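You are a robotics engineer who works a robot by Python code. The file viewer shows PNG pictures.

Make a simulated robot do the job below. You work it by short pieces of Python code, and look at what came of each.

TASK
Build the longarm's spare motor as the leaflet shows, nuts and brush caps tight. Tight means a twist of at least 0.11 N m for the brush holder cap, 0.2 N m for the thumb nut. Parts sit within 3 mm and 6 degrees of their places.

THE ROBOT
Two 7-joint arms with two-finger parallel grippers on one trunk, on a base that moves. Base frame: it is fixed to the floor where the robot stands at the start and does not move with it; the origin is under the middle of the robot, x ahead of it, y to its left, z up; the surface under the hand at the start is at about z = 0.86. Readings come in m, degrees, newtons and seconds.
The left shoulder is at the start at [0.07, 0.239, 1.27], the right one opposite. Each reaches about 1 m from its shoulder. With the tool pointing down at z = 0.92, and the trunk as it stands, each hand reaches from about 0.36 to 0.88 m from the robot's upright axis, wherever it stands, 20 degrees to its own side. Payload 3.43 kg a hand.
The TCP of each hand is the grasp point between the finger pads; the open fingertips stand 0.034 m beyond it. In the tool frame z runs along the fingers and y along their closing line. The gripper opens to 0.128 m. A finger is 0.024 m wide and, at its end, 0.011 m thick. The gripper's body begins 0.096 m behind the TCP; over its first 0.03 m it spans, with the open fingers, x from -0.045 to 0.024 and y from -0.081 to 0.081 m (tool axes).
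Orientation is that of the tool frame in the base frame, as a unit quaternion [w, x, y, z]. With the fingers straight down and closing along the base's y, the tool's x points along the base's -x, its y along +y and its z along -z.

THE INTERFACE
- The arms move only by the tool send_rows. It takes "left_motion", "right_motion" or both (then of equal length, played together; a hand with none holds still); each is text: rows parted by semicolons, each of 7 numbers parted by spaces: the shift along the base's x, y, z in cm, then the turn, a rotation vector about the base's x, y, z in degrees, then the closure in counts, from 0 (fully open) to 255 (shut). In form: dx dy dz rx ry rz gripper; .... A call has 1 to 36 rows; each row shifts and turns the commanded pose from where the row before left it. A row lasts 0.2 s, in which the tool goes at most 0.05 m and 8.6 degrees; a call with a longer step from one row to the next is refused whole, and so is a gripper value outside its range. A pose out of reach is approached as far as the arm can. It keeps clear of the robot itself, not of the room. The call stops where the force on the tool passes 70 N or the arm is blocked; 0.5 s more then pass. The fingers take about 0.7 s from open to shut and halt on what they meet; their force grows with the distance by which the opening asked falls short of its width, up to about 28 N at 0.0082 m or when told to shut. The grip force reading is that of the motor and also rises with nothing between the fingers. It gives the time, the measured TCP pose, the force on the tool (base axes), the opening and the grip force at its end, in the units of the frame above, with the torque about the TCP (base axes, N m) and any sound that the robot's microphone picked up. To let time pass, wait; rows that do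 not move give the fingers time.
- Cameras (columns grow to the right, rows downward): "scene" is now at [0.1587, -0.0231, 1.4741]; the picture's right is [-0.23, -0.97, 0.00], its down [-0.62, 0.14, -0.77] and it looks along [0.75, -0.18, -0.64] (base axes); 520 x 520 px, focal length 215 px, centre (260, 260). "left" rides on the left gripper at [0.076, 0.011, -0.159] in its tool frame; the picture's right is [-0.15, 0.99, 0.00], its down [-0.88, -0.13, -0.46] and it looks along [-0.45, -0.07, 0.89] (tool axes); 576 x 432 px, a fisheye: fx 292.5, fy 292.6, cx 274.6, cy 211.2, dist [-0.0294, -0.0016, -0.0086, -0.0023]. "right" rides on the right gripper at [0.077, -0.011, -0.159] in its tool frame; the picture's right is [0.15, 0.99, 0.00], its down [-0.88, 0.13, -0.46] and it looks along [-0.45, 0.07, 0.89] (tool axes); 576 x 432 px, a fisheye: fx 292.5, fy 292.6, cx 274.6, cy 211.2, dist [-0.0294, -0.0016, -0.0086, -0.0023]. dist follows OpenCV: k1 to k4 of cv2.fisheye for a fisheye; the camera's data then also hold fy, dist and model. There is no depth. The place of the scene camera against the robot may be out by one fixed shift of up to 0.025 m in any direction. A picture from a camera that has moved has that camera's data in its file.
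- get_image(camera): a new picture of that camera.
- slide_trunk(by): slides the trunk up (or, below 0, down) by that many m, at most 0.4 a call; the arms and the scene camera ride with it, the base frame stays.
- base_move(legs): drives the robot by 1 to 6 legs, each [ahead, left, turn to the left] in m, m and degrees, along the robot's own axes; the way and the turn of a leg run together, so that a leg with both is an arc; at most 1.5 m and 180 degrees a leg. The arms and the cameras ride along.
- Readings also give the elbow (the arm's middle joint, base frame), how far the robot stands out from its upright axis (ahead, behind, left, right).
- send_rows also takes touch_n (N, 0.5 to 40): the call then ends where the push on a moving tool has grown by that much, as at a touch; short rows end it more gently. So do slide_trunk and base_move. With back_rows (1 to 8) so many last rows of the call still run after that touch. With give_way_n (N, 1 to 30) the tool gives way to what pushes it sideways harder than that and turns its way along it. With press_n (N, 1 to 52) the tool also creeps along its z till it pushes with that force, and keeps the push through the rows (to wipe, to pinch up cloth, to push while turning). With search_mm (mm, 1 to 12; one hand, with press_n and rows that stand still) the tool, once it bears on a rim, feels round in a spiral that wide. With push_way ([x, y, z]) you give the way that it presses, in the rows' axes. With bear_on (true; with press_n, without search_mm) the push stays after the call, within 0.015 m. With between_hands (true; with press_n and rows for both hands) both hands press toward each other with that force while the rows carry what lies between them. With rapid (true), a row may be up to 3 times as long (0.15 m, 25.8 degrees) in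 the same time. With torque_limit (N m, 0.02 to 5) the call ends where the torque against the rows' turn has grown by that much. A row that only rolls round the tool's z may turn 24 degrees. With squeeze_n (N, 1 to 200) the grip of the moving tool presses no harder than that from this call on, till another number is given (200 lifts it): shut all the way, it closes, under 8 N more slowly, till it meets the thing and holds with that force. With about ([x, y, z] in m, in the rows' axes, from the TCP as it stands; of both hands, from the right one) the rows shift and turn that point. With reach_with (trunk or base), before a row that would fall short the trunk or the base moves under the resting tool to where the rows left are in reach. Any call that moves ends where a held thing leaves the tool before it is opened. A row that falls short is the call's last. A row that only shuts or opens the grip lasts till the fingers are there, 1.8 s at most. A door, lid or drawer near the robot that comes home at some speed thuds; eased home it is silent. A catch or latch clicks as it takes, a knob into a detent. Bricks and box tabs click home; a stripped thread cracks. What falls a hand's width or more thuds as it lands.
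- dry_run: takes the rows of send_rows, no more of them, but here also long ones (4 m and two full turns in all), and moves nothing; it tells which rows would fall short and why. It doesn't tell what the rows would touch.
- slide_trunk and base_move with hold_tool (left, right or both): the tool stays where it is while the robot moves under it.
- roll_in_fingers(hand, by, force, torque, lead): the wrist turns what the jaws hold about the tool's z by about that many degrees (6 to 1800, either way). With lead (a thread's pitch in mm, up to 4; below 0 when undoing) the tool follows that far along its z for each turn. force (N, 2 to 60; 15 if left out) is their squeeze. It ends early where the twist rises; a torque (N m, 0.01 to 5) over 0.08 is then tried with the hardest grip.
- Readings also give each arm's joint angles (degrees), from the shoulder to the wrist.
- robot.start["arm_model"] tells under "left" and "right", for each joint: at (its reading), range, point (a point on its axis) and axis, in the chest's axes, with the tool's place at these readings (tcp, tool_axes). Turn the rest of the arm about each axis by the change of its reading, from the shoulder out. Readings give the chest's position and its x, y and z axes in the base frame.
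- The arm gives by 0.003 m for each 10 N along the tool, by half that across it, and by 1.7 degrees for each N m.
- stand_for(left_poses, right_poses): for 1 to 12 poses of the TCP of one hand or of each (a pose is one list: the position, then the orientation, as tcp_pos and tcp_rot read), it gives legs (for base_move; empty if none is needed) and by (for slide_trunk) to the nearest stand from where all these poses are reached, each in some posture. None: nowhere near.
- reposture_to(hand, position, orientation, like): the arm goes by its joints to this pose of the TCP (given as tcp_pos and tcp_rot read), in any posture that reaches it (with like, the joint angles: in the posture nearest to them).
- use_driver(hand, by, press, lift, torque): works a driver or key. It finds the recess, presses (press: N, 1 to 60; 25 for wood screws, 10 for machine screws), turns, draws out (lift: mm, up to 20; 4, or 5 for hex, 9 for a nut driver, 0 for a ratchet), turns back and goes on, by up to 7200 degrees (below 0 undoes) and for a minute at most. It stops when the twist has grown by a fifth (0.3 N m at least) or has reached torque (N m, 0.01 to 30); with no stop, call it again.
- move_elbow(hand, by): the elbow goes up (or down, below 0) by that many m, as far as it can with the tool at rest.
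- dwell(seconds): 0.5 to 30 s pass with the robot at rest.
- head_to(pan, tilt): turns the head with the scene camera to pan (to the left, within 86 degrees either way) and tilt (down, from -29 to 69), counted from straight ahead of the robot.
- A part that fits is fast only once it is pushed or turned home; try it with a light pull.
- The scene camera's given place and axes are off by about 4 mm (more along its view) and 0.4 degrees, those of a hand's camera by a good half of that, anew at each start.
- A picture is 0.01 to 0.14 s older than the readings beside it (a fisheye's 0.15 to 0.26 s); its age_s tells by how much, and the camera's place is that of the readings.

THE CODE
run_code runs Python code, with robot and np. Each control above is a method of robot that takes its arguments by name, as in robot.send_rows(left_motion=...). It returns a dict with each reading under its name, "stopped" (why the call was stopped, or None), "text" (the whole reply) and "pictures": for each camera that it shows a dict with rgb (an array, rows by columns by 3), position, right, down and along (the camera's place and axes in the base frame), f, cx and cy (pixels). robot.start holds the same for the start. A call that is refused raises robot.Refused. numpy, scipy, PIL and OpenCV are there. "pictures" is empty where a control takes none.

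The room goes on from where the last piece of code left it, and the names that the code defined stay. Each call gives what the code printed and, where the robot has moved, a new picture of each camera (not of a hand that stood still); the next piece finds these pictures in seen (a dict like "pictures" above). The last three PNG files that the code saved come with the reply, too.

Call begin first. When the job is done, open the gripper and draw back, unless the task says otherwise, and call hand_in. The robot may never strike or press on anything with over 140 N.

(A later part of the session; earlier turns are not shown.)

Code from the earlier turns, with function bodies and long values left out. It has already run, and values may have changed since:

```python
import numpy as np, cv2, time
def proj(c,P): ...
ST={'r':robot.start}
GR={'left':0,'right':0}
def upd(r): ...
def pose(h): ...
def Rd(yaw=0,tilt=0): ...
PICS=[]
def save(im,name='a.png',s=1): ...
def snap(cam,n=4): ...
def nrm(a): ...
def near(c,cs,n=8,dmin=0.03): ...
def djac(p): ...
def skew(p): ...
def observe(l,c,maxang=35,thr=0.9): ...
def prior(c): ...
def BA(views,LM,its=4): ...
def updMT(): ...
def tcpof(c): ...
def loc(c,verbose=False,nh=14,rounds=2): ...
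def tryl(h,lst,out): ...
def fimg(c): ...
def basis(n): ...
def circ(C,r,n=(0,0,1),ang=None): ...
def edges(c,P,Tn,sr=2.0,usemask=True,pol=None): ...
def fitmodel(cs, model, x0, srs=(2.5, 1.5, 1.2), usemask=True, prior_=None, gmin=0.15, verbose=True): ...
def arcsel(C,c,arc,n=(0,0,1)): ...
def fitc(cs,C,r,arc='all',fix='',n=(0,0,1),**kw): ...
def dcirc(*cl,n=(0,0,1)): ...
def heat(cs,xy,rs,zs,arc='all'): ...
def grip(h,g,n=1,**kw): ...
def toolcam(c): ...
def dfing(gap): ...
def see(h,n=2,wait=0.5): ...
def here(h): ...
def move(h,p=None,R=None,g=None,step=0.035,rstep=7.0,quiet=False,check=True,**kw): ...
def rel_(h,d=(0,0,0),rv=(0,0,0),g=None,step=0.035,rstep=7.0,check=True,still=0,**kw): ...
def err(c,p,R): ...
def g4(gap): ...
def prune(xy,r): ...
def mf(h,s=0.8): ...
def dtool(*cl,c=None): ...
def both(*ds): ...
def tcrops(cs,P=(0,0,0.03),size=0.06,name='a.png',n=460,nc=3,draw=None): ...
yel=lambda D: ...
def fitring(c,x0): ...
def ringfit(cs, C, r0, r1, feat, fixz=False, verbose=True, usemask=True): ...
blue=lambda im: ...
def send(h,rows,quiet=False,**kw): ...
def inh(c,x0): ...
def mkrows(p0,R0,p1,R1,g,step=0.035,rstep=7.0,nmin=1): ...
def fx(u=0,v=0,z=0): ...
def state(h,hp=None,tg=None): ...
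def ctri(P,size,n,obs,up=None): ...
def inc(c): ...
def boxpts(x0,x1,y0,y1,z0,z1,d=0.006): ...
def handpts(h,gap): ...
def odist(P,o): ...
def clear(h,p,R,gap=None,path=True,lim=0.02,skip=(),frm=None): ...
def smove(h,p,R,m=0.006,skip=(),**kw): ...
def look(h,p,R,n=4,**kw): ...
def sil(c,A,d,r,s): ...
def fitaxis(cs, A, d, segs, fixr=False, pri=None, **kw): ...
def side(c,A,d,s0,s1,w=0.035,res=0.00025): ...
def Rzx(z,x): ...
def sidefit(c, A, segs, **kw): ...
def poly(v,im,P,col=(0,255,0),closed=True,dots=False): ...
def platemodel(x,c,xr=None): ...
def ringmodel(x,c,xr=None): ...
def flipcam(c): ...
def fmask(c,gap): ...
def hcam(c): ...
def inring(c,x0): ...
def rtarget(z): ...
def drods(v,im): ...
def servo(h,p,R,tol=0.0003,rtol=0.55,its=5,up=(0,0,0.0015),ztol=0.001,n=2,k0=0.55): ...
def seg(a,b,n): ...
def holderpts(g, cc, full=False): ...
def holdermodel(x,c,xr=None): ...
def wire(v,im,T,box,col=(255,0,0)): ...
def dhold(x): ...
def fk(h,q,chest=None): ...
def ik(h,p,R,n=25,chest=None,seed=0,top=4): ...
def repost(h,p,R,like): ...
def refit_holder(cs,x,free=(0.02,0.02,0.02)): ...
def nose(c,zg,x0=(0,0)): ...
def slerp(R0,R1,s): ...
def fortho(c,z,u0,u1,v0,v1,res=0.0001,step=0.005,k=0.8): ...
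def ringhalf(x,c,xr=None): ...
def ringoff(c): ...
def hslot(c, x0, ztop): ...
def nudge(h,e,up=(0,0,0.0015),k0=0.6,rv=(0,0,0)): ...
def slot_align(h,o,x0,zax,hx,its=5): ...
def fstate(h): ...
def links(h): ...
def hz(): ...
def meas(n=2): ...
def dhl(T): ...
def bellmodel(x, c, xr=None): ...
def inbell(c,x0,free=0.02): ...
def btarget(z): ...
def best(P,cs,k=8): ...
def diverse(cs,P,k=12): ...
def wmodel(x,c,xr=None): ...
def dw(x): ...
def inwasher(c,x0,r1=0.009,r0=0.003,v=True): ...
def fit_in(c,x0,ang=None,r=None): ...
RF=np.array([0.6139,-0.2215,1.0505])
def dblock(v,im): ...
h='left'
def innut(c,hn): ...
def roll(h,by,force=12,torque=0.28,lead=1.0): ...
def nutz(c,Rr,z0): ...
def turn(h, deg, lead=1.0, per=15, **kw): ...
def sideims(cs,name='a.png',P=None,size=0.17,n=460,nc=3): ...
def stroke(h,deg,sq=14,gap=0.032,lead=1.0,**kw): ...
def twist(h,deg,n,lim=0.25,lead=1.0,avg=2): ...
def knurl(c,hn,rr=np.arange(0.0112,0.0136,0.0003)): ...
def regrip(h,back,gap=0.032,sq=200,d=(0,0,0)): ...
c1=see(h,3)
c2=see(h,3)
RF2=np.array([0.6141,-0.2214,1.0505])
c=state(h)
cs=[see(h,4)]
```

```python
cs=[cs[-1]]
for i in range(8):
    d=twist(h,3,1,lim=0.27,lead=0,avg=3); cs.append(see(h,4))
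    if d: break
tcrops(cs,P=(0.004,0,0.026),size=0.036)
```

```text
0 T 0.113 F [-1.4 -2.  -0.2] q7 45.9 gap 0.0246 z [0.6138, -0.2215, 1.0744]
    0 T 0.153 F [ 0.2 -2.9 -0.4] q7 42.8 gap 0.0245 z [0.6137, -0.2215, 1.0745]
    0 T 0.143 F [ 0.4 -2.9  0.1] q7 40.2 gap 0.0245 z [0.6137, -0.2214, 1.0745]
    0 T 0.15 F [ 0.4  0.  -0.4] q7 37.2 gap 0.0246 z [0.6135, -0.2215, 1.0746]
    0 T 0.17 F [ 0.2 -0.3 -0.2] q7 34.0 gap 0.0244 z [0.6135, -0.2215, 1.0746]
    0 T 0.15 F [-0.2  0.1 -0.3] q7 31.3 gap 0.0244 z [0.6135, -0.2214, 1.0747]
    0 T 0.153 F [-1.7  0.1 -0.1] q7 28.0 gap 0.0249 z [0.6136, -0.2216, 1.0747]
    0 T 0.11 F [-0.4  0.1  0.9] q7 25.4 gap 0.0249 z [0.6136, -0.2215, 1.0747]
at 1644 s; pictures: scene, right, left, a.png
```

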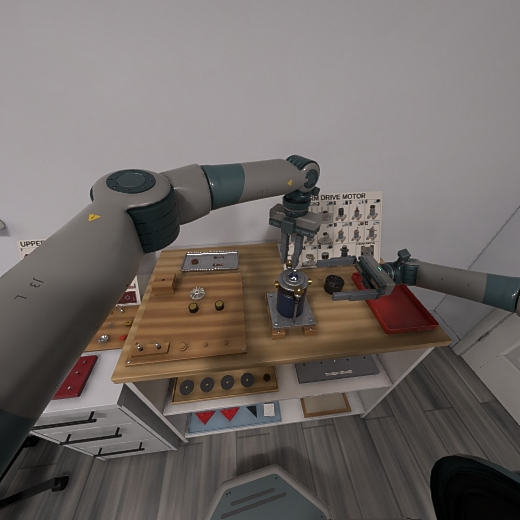

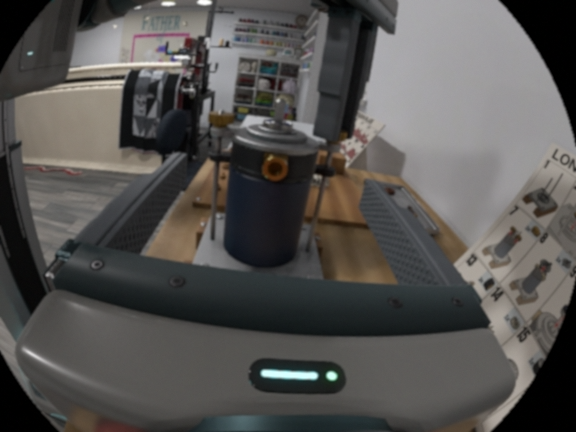

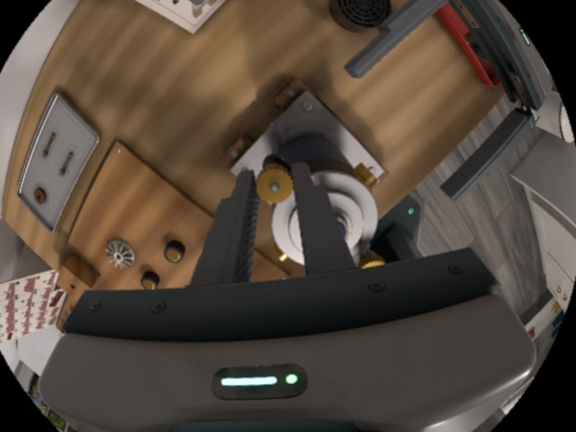

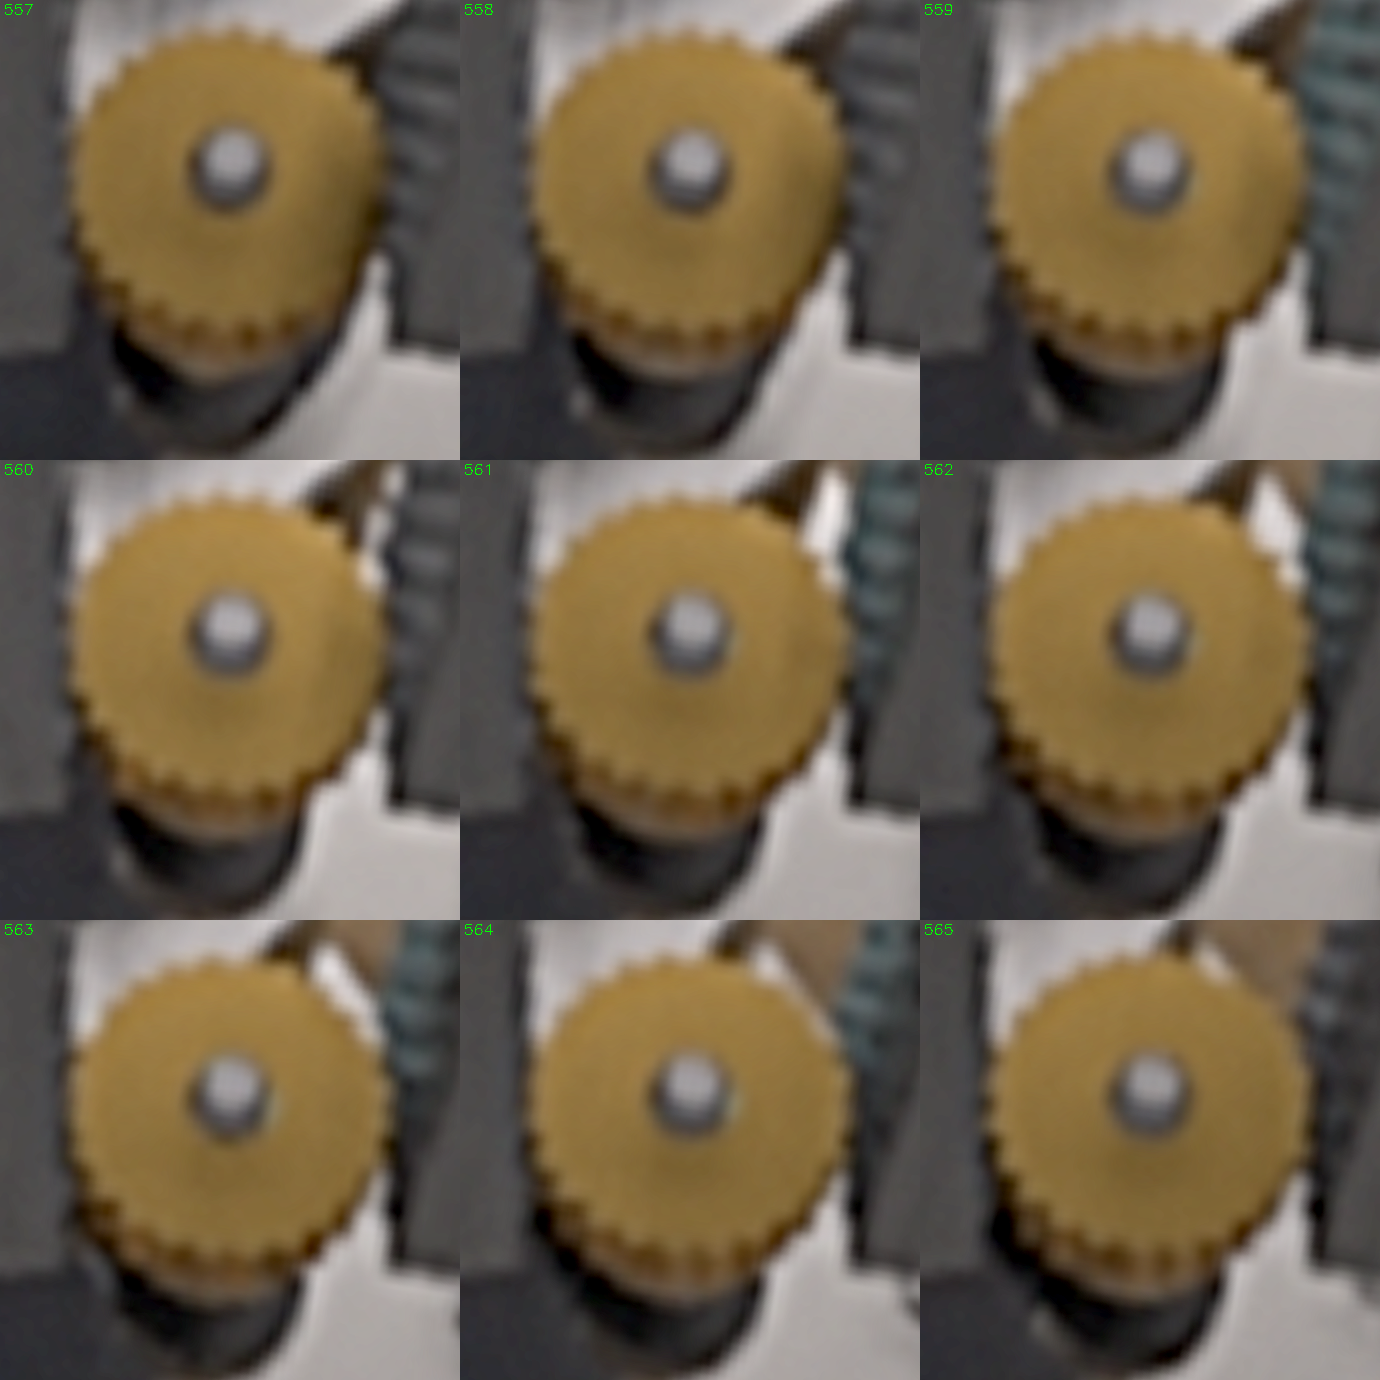

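```python
grip(h,g4(0.032),3,quiet=True); fstate(h)
r=roll(h,240,force=28,torque=0.27,lead=0.5)
print(r['stopped'])
c=state(h); nutz(c,RF,1.049)
sideims([PICS[466],snap('right',4)],'b.png',n=680,nc=2)
```

```text
uvz [  56.7    0.1 1073.8] F uvz [-0.2  0.3 -0.1] T [-0.03, 0.04, -0.02] gap 0.0318 gf 0.1
time: 1657.9
left_tcp_pos: [0.6138, -0.2218, 1.074]
left_tcp_rot: [-0.004, 0.813, -0.583, -0.004]
left_force: [-0.5, -1.7, -0.1]
left_mean force: [0.38, -0.08, 0.1]
left_torque: [-0.01, 0.02, 0.03]
left_finger_gap: 0.0394
left_grasp_force: 0.0
left_joint angles: [98.1, -16.3, -96.3, 55.4, -79.0, 87.8, -0.2]
left_elbow: [0.4681, 0.0844, 1.3211]
head pan, tilt: [-13.1, 39.3]
fingers rolled: 20.0
strokes: 2
stopped: the twist at the wrist rose to the torque asked for
the twist at the wrist rose to the torque asked for
state 566 p=[ 613.34 -221.26 1073.75] rd=[ 613.9 -221.8 1074.1] F=[-0.3 -0.2  0.1] T=[-0.02, 0.01, -0.04] gap=0.0394
fit [ 613.9  -221.5  1048.82   12.62] n 62 / 72 med 0.24
at 1659 s; pictures: scene, right, left, b.png
```

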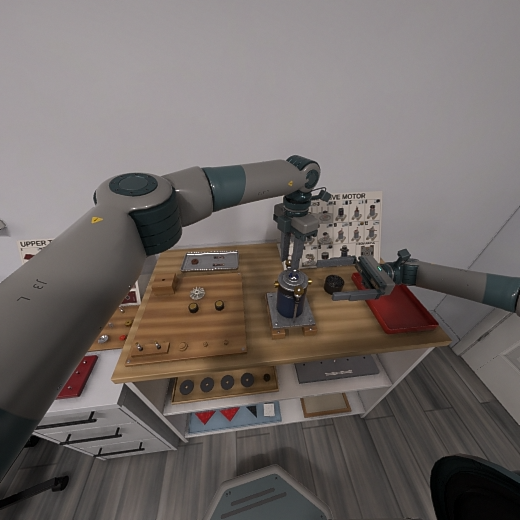

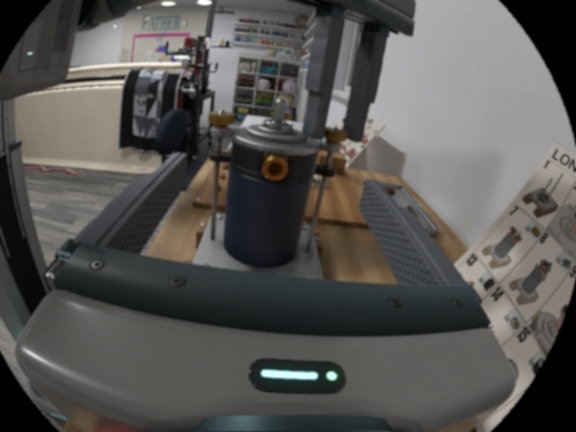

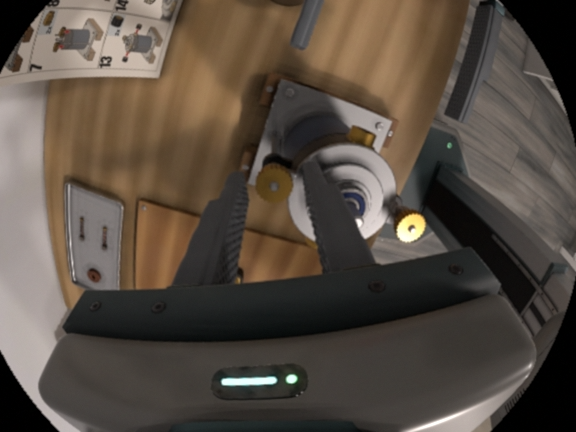

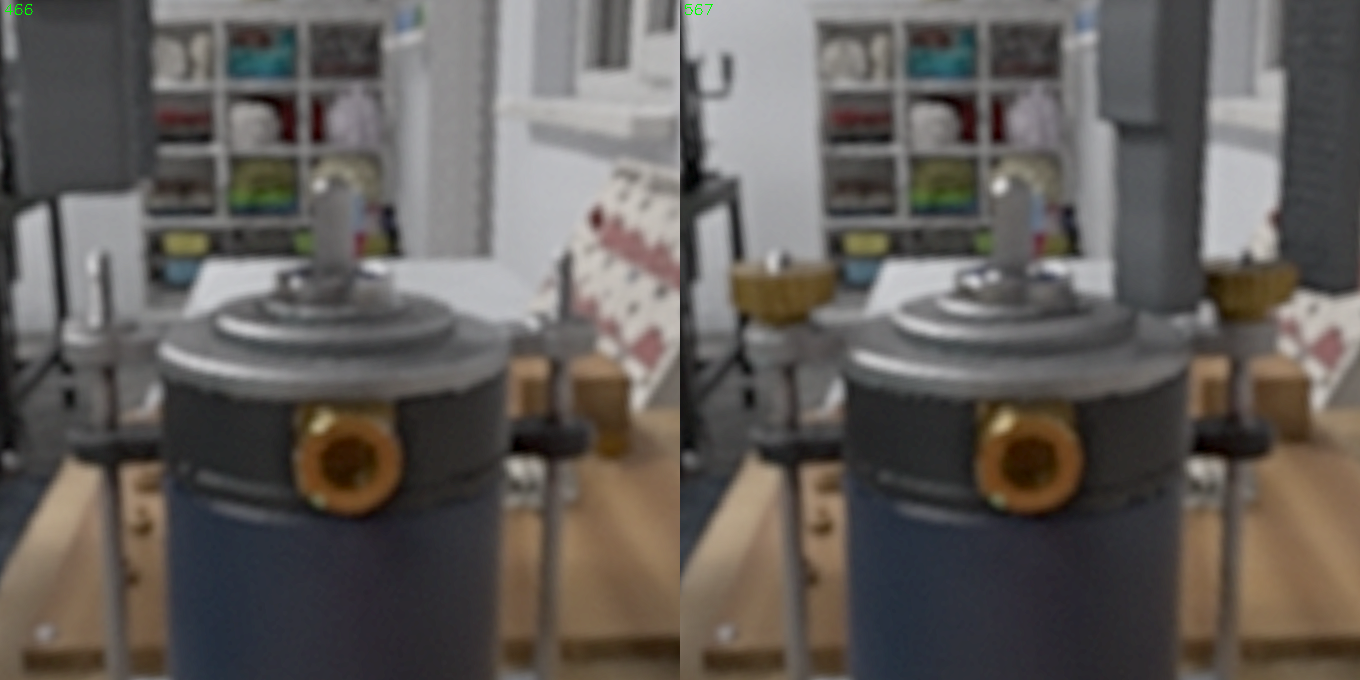

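```python
r=roll(h,120,force=28,torque=0.33,lead=0.5)
print(r['stopped'])
grip(h,g4(0.031),2,quiet=True)
grip(h,255,2,squeeze_n=200,quiet=True); fstate(h)
cs=[see(h,4)]
for i in range(8):
    d=twist(h,2.5,1,lim=0.26,lead=0,avg=3); cs.append(see(h,4))
    if d: break
tcrops(cs,P=(0.004,0,0.026),size=0.036)
```

```text
time: 1668.5
left_tcp_pos: [0.6137, -0.2216, 1.0742]
left_tcp_rot: [-0.007, 0.793, -0.61, -0.006]
left_force: [-0.4, -0.7, -0.1]
left_mean force: [-0.02, 0.03, 0.23]
left_torque: [0.0, -0.01, 0.04]
left_finger_gap: 0.0387
left_grasp_force: 0.0
left_joint angles: [98.0, -16.6, -96.2, 55.0, -79.3, 88.3, -4.3]
left_elbow: [0.4677, 0.0856, 1.3222]
head pan, tilt: [-13.1, 39.3]
fingers rolled: 0.0
strokes: 2
stopped: the twist at the wrist rose to the torque asked for
the twist at the wrist rose to the torque asked for
  uvz [  57.3   -0.2 1074.1] F uvz [0.3 0.4 0. ] T [0.03, 0.12, 0.04] gap 0.0244 gf 27.6
    0 T 0.17 F [ 1.5 -0.4  1.2] q7 -6.6 gap 0.0245 z [0.614, -0.2216, 1.0741]
    0 T 0.17 F [1.9 0.  0. ] q7 -9.1 gap 0.0245 z [0.614, -0.2214, 1.0741]
    0 T 0.117 F [ 3.1 -0.8  0.2] q7 -11.2 gap 0.0246 z [0.6132, -0.2209, 1.0735]
    0 T 0.15 F [ 0.9 -0.5  1.3] q7 -13.7 gap 0.025 z [0.6132, -0.2207, 1.0735]
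    0 T 0.183 F [1.8 3.4 1. ] q7 -16.4 gap 0.025 z [0.6133, -0.2208, 1.0735]
    0 T 0.13 F [0.7 3.7 1.4] q7 -18.7 gap 0.0251 z [0.6134, -0.221, 1.0735]
    0 T 0.14 F [2.  0.2 0.8] q7 -21.4 gap 0.0251 z [0.6134, -0.2213, 1.0735]
    0 T 0.147 F [1.3 0.9 0.9] q7 -23.5 gap 0.0251 z [0.6135, -0.2209, 1.0735]
at 1690 s; pictures: scene, left, a.png
```

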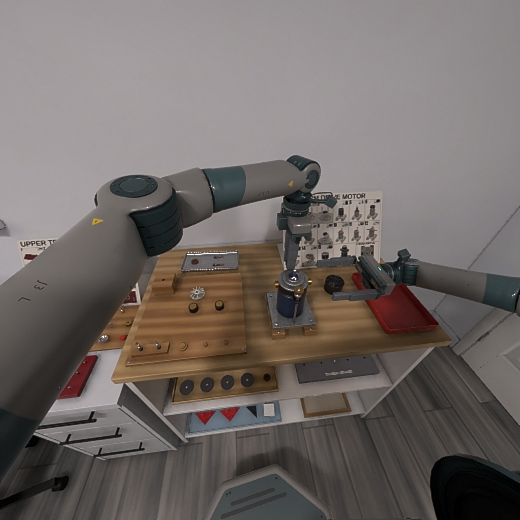

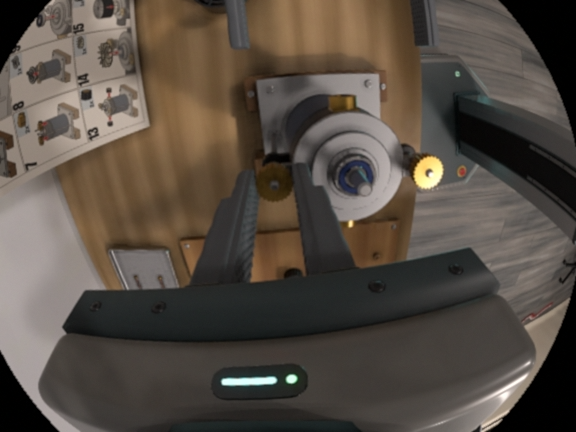

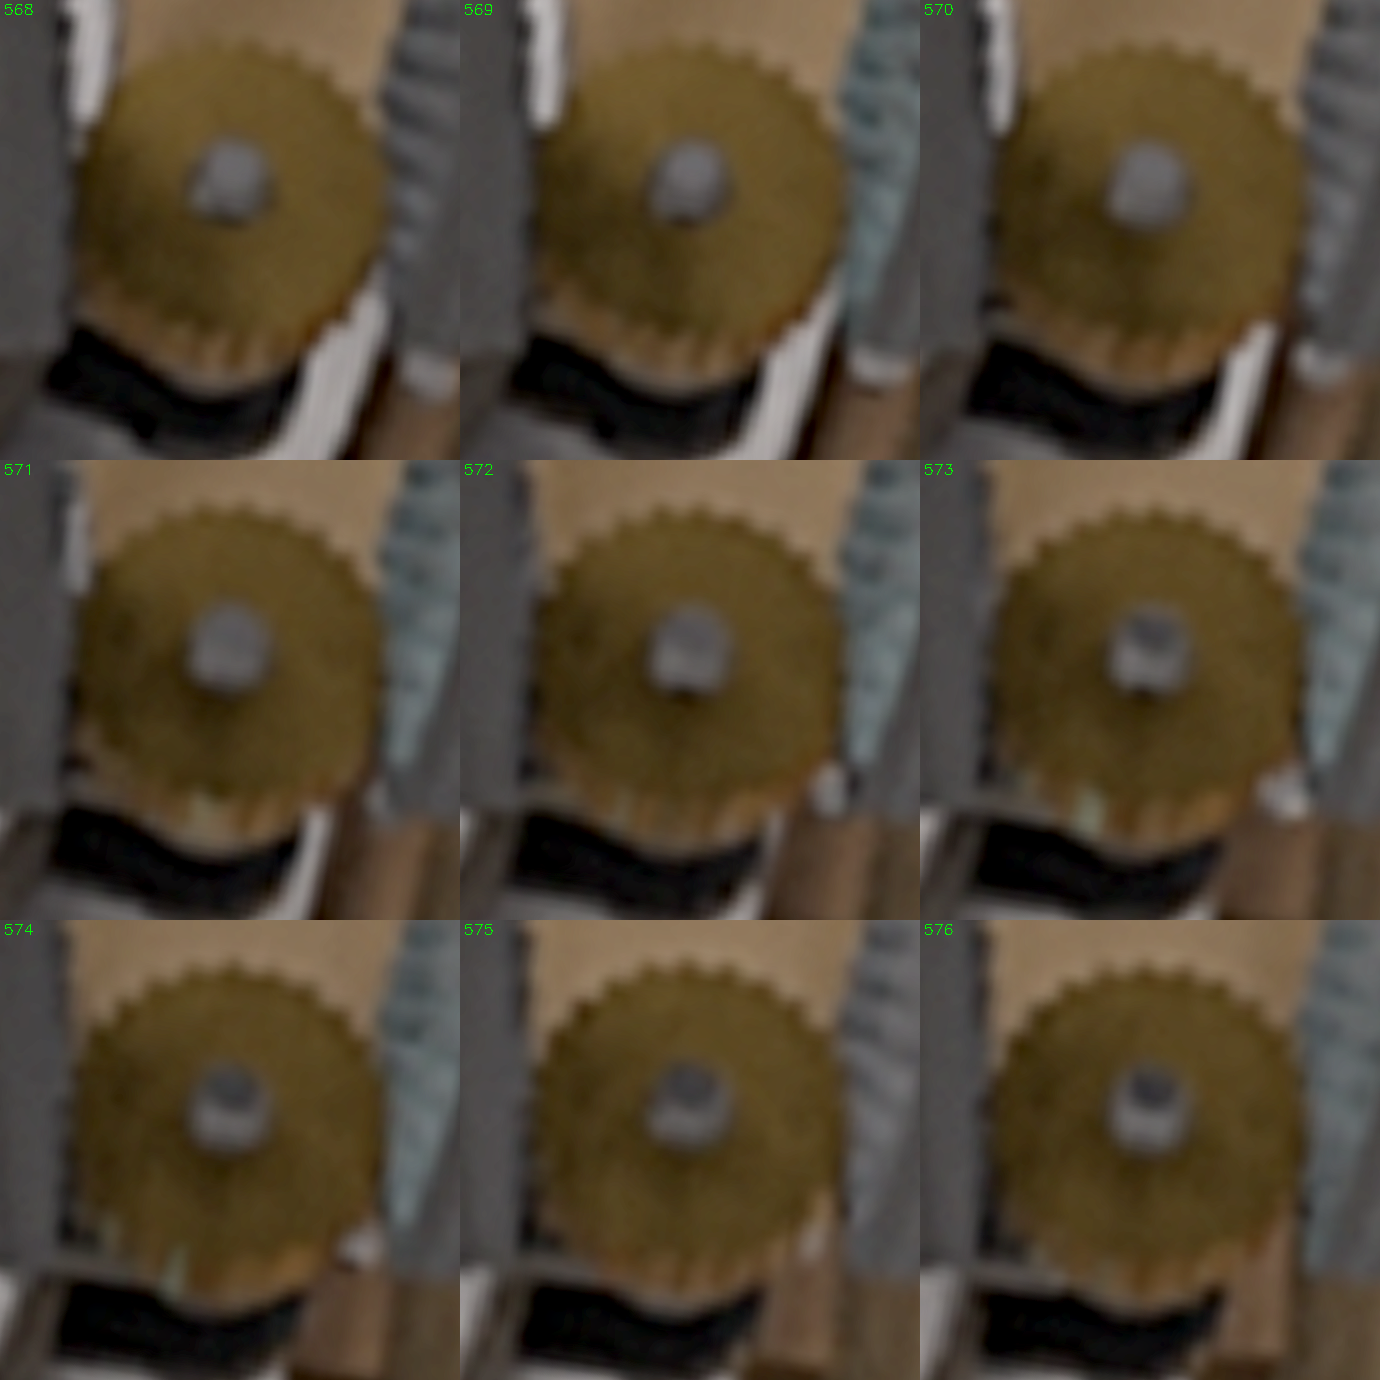

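```python
from scipy.ndimage import map_coordinates,gaussian_filter1d
def kphase(c,zt,a0=125,a1=235):
    tc=toolcam(c); ctr=fit_in(c,np.array([0,0,zt,0.0032])) if False else None
    f=c['rgb'].astype(np.float32); g=np.log(f+8)
    a=np.radians(np.arange(a0,a1,1.)); 
    # rough centre from the rod top/hole is not needed: the radius profile is high-passed
    rr=np.arange(0.0105,0.0146,0.0002)
    P=np.zeros((len(rr),len(a),3)); P[...,0]=rr[:,None]*np.cos(a); P[...,1]=rr[:,None]*np.sin(a); P[...,2]=zt
    u=proj(tc,P); S=map_coordinates(g[...,2],[u[...,1],u[...,0]],order=3).mean(0); S=-(S-gaussian_filter1d(S,7,mode='nearest'))
    w=np.hanning(len(a)); z=(S*w*np.exp(-1j*24*a)).sum()
    return np.degrees(-np.angle(z))/24, abs(z)
for c in cs: print(c['idx'],np.round(kphase(c,0.025),2))
for i in (541,543,544,545,546,547): print(i,np.round(kphase(PICS[i],0.026),2))
```

```text
568 [-6.76  0.57]
569 [7.31 0.73]
570 [6.42 0.59]
571 [5.04 0.69]
572 [3.86 0.77]
573 [2.27 0.67]
574 [0.88 0.87]
575 [-0.94  1.24]
576 [-2.21  0.97]
541 [0.19 2.04]
543 [-4.44  1.97]
544 [4.65 1.75]
545 [1.43 1.02]
546 [-1.7   2.17]
547 [-6.84  1.65]
at 1690 s; pictures: none, as the robot has not moved
```

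```python
def track(h,deg,n,ztop=1.0488,lim=0.3,stopn=5):
    c=see(h,3); zt=pose(h)[0][2]-ztop; ph=kphase(c,zt)[0]; tot=0; hist=[]
    a=np.array([0,0,-1.])
    for i in range(n):
        r=send(h,[[0,0,0]+list(a*deg/2)+[GR[h]]]*2,quiet=True); T0=r[h+'_torque'][2]
        upd(robot.dwell(seconds=0.5)); c=snap(h,3); T1=ST['r'][h+'_torque'][2]
        p2,m=kphase(c,zt); d=(p2-ph+deg/2+7.5)%15-7.5-deg/2; ph=p2; tot+=deg+d; hist.append(deg+d)
        r=ST['r']; print(i,'nut',round(deg+d,1),'tot',round(tot,1),'m',round(m,1),'T',T0,T1,'gap',r[h+'_finger_gap'],'F',r[h+'_mean force'],'q7',r[h+'_joint angles'][6],'z',r[h+'_tcp_pos'][2])
        if min(T0,T1)>lim or (len(hist)>=stopn and sum(hist[-stopn:])<0.12*deg*stopn): break
    return tot
track(h,6,18)
```

```text
0 nut -0.5 tot -0.5 m 1.2 T 0.11 0.1 gap 0.0246 F [1.32, 0.94, -0.08] q7 -29.5 z 1.0735
1 nut 0.3 tot -0.3 m 1.1 T 0.14 0.14 gap 0.0247 F [1.22, 0.02, 0.99] q7 -35.4 z 1.0736
2 nut 1.5 tot 1.2 m 0.7 T 0.26 0.14 gap 0.0247 F [1.69, 0.17, 1.03] q7 -41.2 z 1.0736
3 nut 1.5 tot 2.8 m 1.0 T 0.23 0.07 gap 0.0245 F [1.83, 0.89, 0.86] q7 -47.2 z 1.0736
4 nut 1.2 tot 3.9 m 1.1 T 0.24 0.12 gap 0.0249 F [1.33, -0.21, 0.61] q7 -53.1 z 1.0735
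5 nut 1.1 tot 5.1 m 1.0 T 0.22 0.14 gap 0.025 F [1.65, -0.77, 0.44] q7 -59.0 z 1.0735
6 nut -0.8 tot 4.2 m 0.9 T 0.1 0.07 gap 0.0247 F [1.57, -0.7, 0.42] q7 -65.0 z 1.0735
7 nut 0.7 tot 5.0 m 0.8 T 0.15 0.12 gap 0.0244 F [1.5, -2.45, 0.79] q7 -70.9 z 1.0734
8 nut 1.7 tot 6.7 m 0.7 T 0.28 0.14 gap 0.0244 F [3.99, -1.6, 1.21] q7 -76.6 z 1.0734
9 nut 1.0 tot 7.7 m 1.1 T 0.13 0.13 gap 0.0247 F [0.8, -0.24, -0.2] q7 -82.7 z 1.0735
10 nut 1.1 tot 8.9 m 1.4 T 0.22 0.12 gap 0.0252 F [0.69, -2.83, -0.04] q7 -88.7 z 1.0734
11 nut 1.3 tot 10.2 m 1.7 T 0.19 0.19 gap 0.0252 F [2.45, -1.6, 0.41] q7 -94.3 z 1.0735
12 nut -0.4 tot 9.8 m 2.0 T 0.11 0.12 gap 0.0246 F [0.6, -0.15, -0.66] q7 -100.5 z 1.0736
13 nut 0.7 tot 10.4 m 2.1 T 0.14 0.09 gap 0.0243 F [1.04, -0.08, 0.73] q7 -106.4 z 1.0738
14 nut 1.6 tot 12.0 m 1.7 T 0.28 0.13 gap 0.0244 F [-1.73, 1.21, 0.63] q7 -112.5 z 1.0737
15 nut 1.3 tot 13.3 m 2.2 T 0.3 0.15 gap 0.0245 F [0.73, -0.33, 0.37] q7 -118.6 z 1.0738
16 nut 1.5 tot 14.8 m 2.2 T 0.22 0.14 gap 0.0251 F [0.17, -0.03, 0.9] q7 -124.5 z 1.0737
17 nut 0.1 tot 14.9 m 1.9 T 0.15 0.1 gap 0.025 F [-1.44, 0.84, 0.39] q7 -130.6 z 1.0737
at 1717 s; pictures: scene, right, left
```

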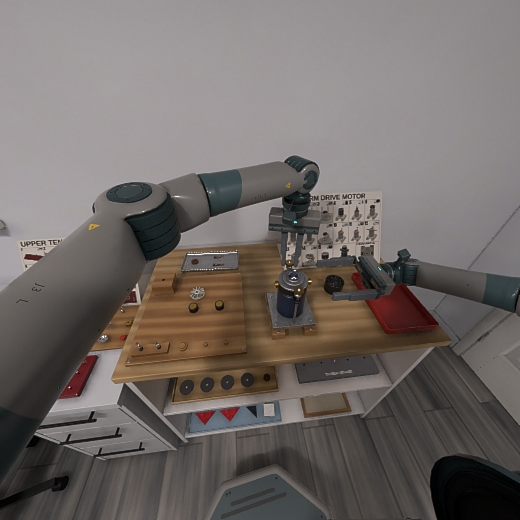

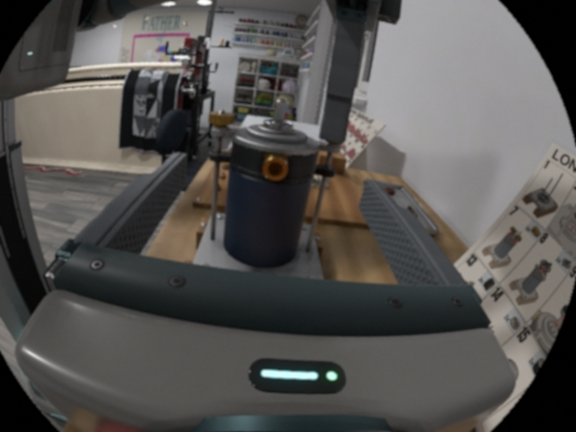

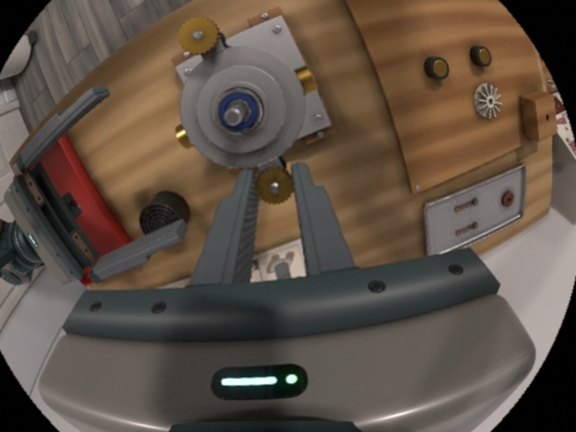

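```python
ids=[i for i in range(552,(len(PICS) if isinstance(PICS,list) else max(PICS)+1)) if PICS[i]['cam']=='left']
def unwrap(c,C,z):
    f=c['rgb'].astype(np.float32); ye=np.clip((f[...,0]-f[...,2])/(f[...,0]+f[...,2]+10),0,1)
    x=fitc([c],np.array([C[0],C[1],z]),0.0125,fix='zr',usemask=False,srs=(2.5,2,1.5),verbose=False)
    a=np.radians(np.arange(0,360,0.5)); rr=np.arange(0.0118,0.0134,0.0002)
    P=np.zeros((len(rr),len(a),3)); P[...,0]=x[0]+rr[:,None]*np.cos(a); P[...,1]=x[1]+rr[:,None]*np.sin(a); P[...,2]=z
    u=proj(c,P); S=map_coordinates(np.log(f[...,2]+8),[u[...,1],u[...,0]],order=3).mean(0); S=S-gaussian_filter1d(S,14,mode='wrap')
    return np.clip(128-S*900,0,255)
A=np.array([unwrap(PICS[i],RF,1.0488) for i in ids]); 
im=cv2.resize(A.astype(np.uint8),(1440,len(ids)*20),interpolation=cv2.INTER_NEAREST); im=np.dstack([im]*3).copy()
for k,i in enumerate(ids): cv2.putText(im,str(i),(2,k*20+14),0,0.45,(0,255,0),1)
save(im,'a.png')
```

```text
at 1717 s; pictures: a.png
```

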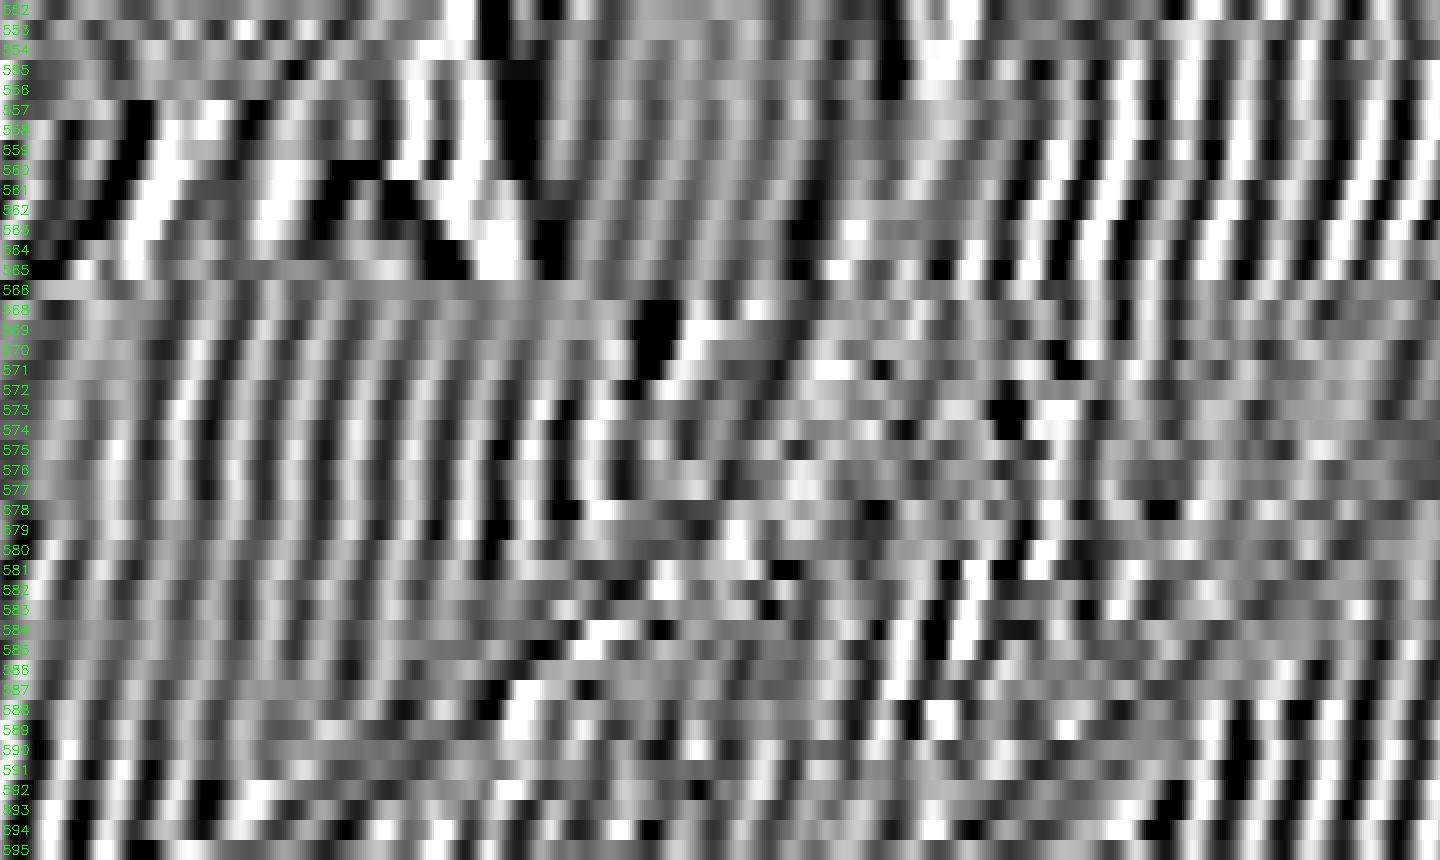

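```python
def track(h,deg,n,ztop=1.0488,lim=0.3,stopn=5,rows=2):
    c=see(h,3); zt=pose(h)[0][2]-ztop; ph=kphase(c,zt)[0]; tot=0; hist=[]
    a=np.array([0,0,-1.])
    for i in range(n):
        r=send(h,[[0,0,0]+list(a*deg/rows)+[GR[h]]]*rows,quiet=True); T0=r[h+'_torque'][2]
        upd(robot.dwell(seconds=0.5)); c=snap(h,3); T1=ST['r'][h+'_torque'][2]
        p2,m=kphase(c,zt); d=(p2-ph+deg/2+7.5)%15-7.5-deg/2; ph=p2; tot+=deg+d; hist.append(deg+d)
        r=ST['r']; print(i,'nut',round(deg+d,1),'tot',round(tot,1),'m',round(m,1),'T',T0,T1,'gap',r[h+'_finger_gap'],'F',r[h+'_mean force'],'q7',r[h+'_joint angles'][6],'z',r[h+'_tcp_pos'][2])
        if min(T0,T1)>lim or (len(hist)>=stopn and sum(hist[-stopn:])<0.08*deg*stopn): break
    return tot
regrip(h,125)
track(h,5,14,rows=12,lim=0.26)
```

```text
uvz [  55.9    0.4 1074.2] F uvz [1.6 0.2 0.3] T [-0.01, -0.06, 0.01] gap 0.0247 gf 28.2
0 nut 2.9 tot 2.9 m 0.5 T 0.19 0.15 gap 0.0247 F [1.15, 2.32, 0.43] q7 -11.6 z 1.0741
1 nut 0.2 tot 3.1 m 1.0 T 0.15 0.12 gap 0.0246 F [1.69, 0.41, 1.14] q7 -16.8 z 1.0741
2 nut -0.1 tot 3.0 m 1.0 T 0.07 0.04 gap 0.0247 F [1.61, -0.04, 0.61] q7 -22.0 z 1.0741
3 nut 0.8 tot 3.8 m 1.0 T 0.22 0.14 gap 0.0242 F [1.91, 0.41, 0.41] q7 -26.6 z 1.0741
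4 nut 2.3 tot 6.0 m 1.1 T 0.29 0.16 gap 0.0243 F [3.7, -0.66, 0.95] q7 -31.2 z 1.074
5 nut 4.0 tot 10.0 m 1.0 T 0.29 0.17 gap 0.0243 F [1.57, 2.22, 1.0] q7 -36.2 z 1.074
6 nut 4.5 tot 14.4 m 0.9 T 0.22 0.1 gap 0.0242 F [4.31, -0.73, 0.99] q7 -40.7 z 1.0739
7 nut 3.9 tot 18.3 m 0.8 T 0.28 0.18 gap 0.0242 F [4.39, -1.17, 0.97] q7 -46.1 z 1.0739
8 nut 3.7 tot 22.0 m 0.8 T 0.26 0.18 gap 0.0248 F [4.27, -0.76, 0.88] q7 -51.0 z 1.0739
9 nut 2.6 tot 24.5 m 1.0 T 0.22 0.11 gap 0.0249 F [3.59, 0.04, 0.35] q7 -56.0 z 1.0739
10 nut 2.0 tot 26.5 m 0.9 T 0.21 0.12 gap 0.025 F [4.36, -1.24, 0.71] q7 -60.7 z 1.0729
11 nut 2.6 tot 29.1 m 0.9 T 0.18 0.13 gap 0.025 F [2.54, -2.2, 0.98] q7 -65.7 z 1.0729
12 nut 0.9 tot 30.1 m 0.6 T 0.15 0.12 gap 0.0249 F [4.26, -1.15, 0.73] q7 -70.9 z 1.0728
13 nut -1.2 tot 28.9 m 1.0 T 0.1 0.07 gap 0.0246 F [1.45, -2.1, 1.08] q7 -76.3 z 1.0728
at 1768 s; pictures: scene, right, left
```

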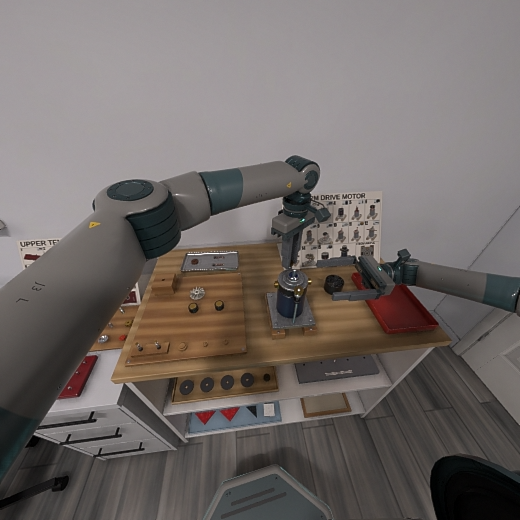

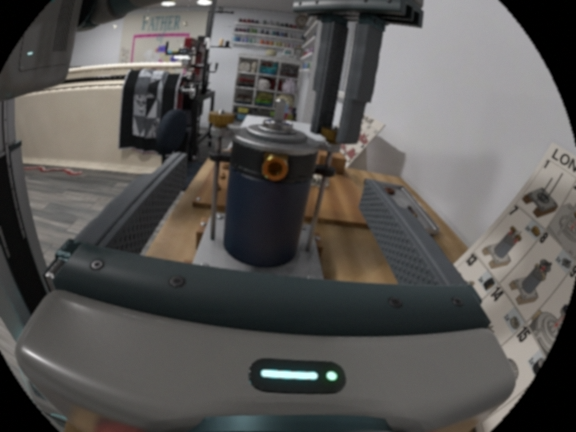

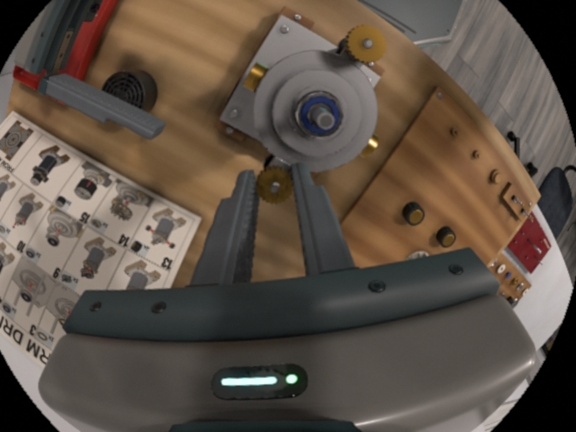

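```python
regrip(h,60,d=(0.0005,0,0.0012))
for k in range(6):
    r=send(h,[[0,0,0,0,0,-2.5,255]]*2,quiet=True); T0=r['left_torque'][2]; print('step',k,T0,r['left_finger_gap'])
    if T0>0.24: break
c=snap(h,2); zt=pose(h)[0][2]-1.0488; print(kphase(c,zt))
for k in range(10):
    r=upd(robot.dwell(seconds=0.6)); print(r['time'],r['left_torque'],r['left_finger_gap'],r['left_joint angles'][6])
c=snap(h,2); print(kphase(c,zt))
```

```text
uvz [  56.6   -0.2 1075.5] F uvz [ 2.  -0.   0.3] T [0.0, -0.03, 0.0] gap 0.0245 gf 27.7
step 0 0.16 0.0246
step 1 0.27 0.0246
(np.float64(-4.555815721079828), np.float64(1.438505756805735))
1775.0 [-0.03, -0.02, 0.13] 0.0246 -27.0
1775.6 [-0.04, -0.06, 0.13] 0.0246 -27.0
1776.2 [-0.04, -0.06, 0.15] 0.0246 -27.0
1776.8 [0.0, -0.03, 0.12] 0.0246 -27.0
1777.4 [0.01, -0.05, 0.15] 0.0246 -27.0
1778.0 [0.01, -0.05, 0.16] 0.0246 -27.0
1778.6 [-0.01, -0.03, 0.12] 0.0246 -27.0
1779.2 [-0.03, -0.04, 0.16] 0.0246 -27.0
1779.8 [-0.01, -0.05, 0.14] 0.0246 -27.0
1780.4 [0.0, -0.09, 0.14] 0.0246 -27.1
(np.float64(-4.298568048143154), np.float64(1.4744287535118177))
at 1780 s; pictures: scene, right, left
```

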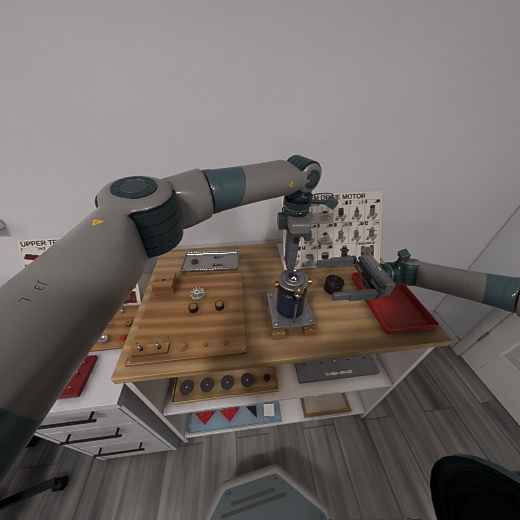

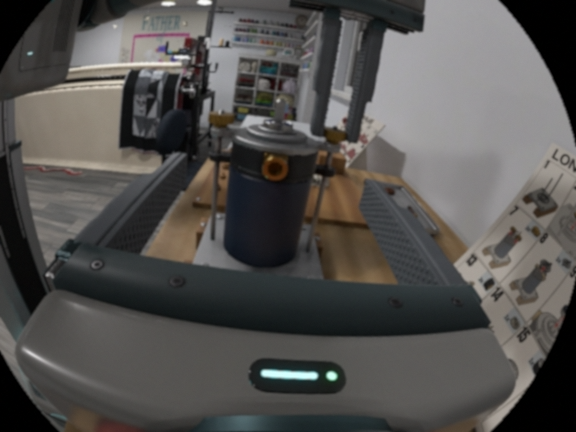

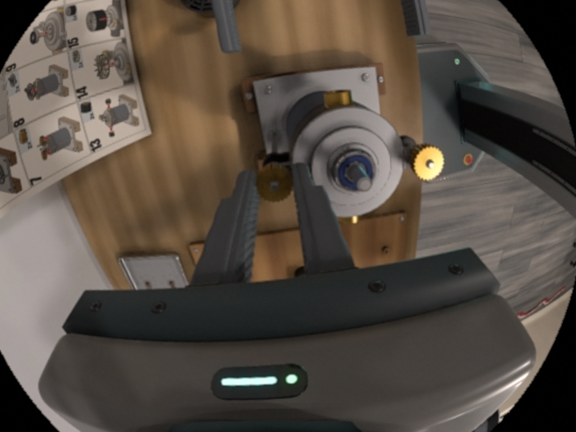

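```python
def creep(h,n,ztop=1.0488,lim=0.25,deg=5):
    c=see(h,3); zt=pose(h)[0][2]-ztop; ph=kphase(c,zt)[0]; tot=0; T0=0.3
    for i in range(n):
        rows=14 if T0>0.17 else 4
        r=send(h,[[0,0,0,0,0,-deg/rows,GR[h]]]*rows,quiet=True); T0=r[h+'_torque'][2]
        upd(robot.dwell(seconds=0.8)); T1=ST['r'][h+'_torque'][2]; c=snap(h,3); T2=upd(robot.dwell(seconds=0.5))[h+'_torque'][2]
        p2,m=kphase(c,zt); d=(p2-ph+deg/2+7.5)%15-7.5-deg/2; ph=p2; tot+=deg+d
        r=ST['r']; print(i,'nut',round(deg+d,1),'tot',round(tot,1),'T',T0,T1,T2,'gap',r[h+'_finger_gap'],'F',r[h+'_mean force'],'q7',r[h+'_joint angles'][6],'z',r[h+'_tcp_pos'][2])
        if (T1+T2)/2>lim: break
    return tot
creep(h,20)
sideims([PICS[466],snap('right',4)],'b.png',n=680,nc=2)
```

```text
0 nut 4.1 tot 4.1 T 0.25 0.13 0.14 gap 0.0246 F [1.11, -0.11, 1.03] q7 -31.9 z 1.074
1 nut 3.4 tot 7.4 T 0.36 0.15 0.14 gap 0.0245 F [1.34, 0.26, 0.65] q7 -36.9 z 1.074
2 nut 1.2 tot 8.6 T 0.25 0.15 0.16 gap 0.0244 F [1.03, -0.78, 0.62] q7 -42.0 z 1.074
3 nut 1.7 tot 10.3 T 0.24 0.18 0.16 gap 0.0248 F [1.23, -0.42, 0.27] q7 -46.7 z 1.074
4 nut 0.8 tot 11.1 T 0.14 0.2 0.14 gap 0.0248 F [3.29, 0.35, 0.72] q7 -51.2 z 1.0739
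5 nut -1.0 tot 10.1 T 0.11 0.06 0.03 gap 0.0249 F [0.82, -0.56, 0.55] q7 -57.0 z 1.0739
6 nut 0.3 tot 10.4 T 0.1 0.06 0.05 gap 0.0242 F [0.89, -0.18, 0.56] q7 -61.8 z 1.0739
7 nut 0.9 tot 11.3 T 0.29 0.28 0.26 gap 0.0242 F [1.83, -0.14, 0.47] q7 -66.2 z 1.0739
at 1810 s; pictures: scene, right, left, b.png
```

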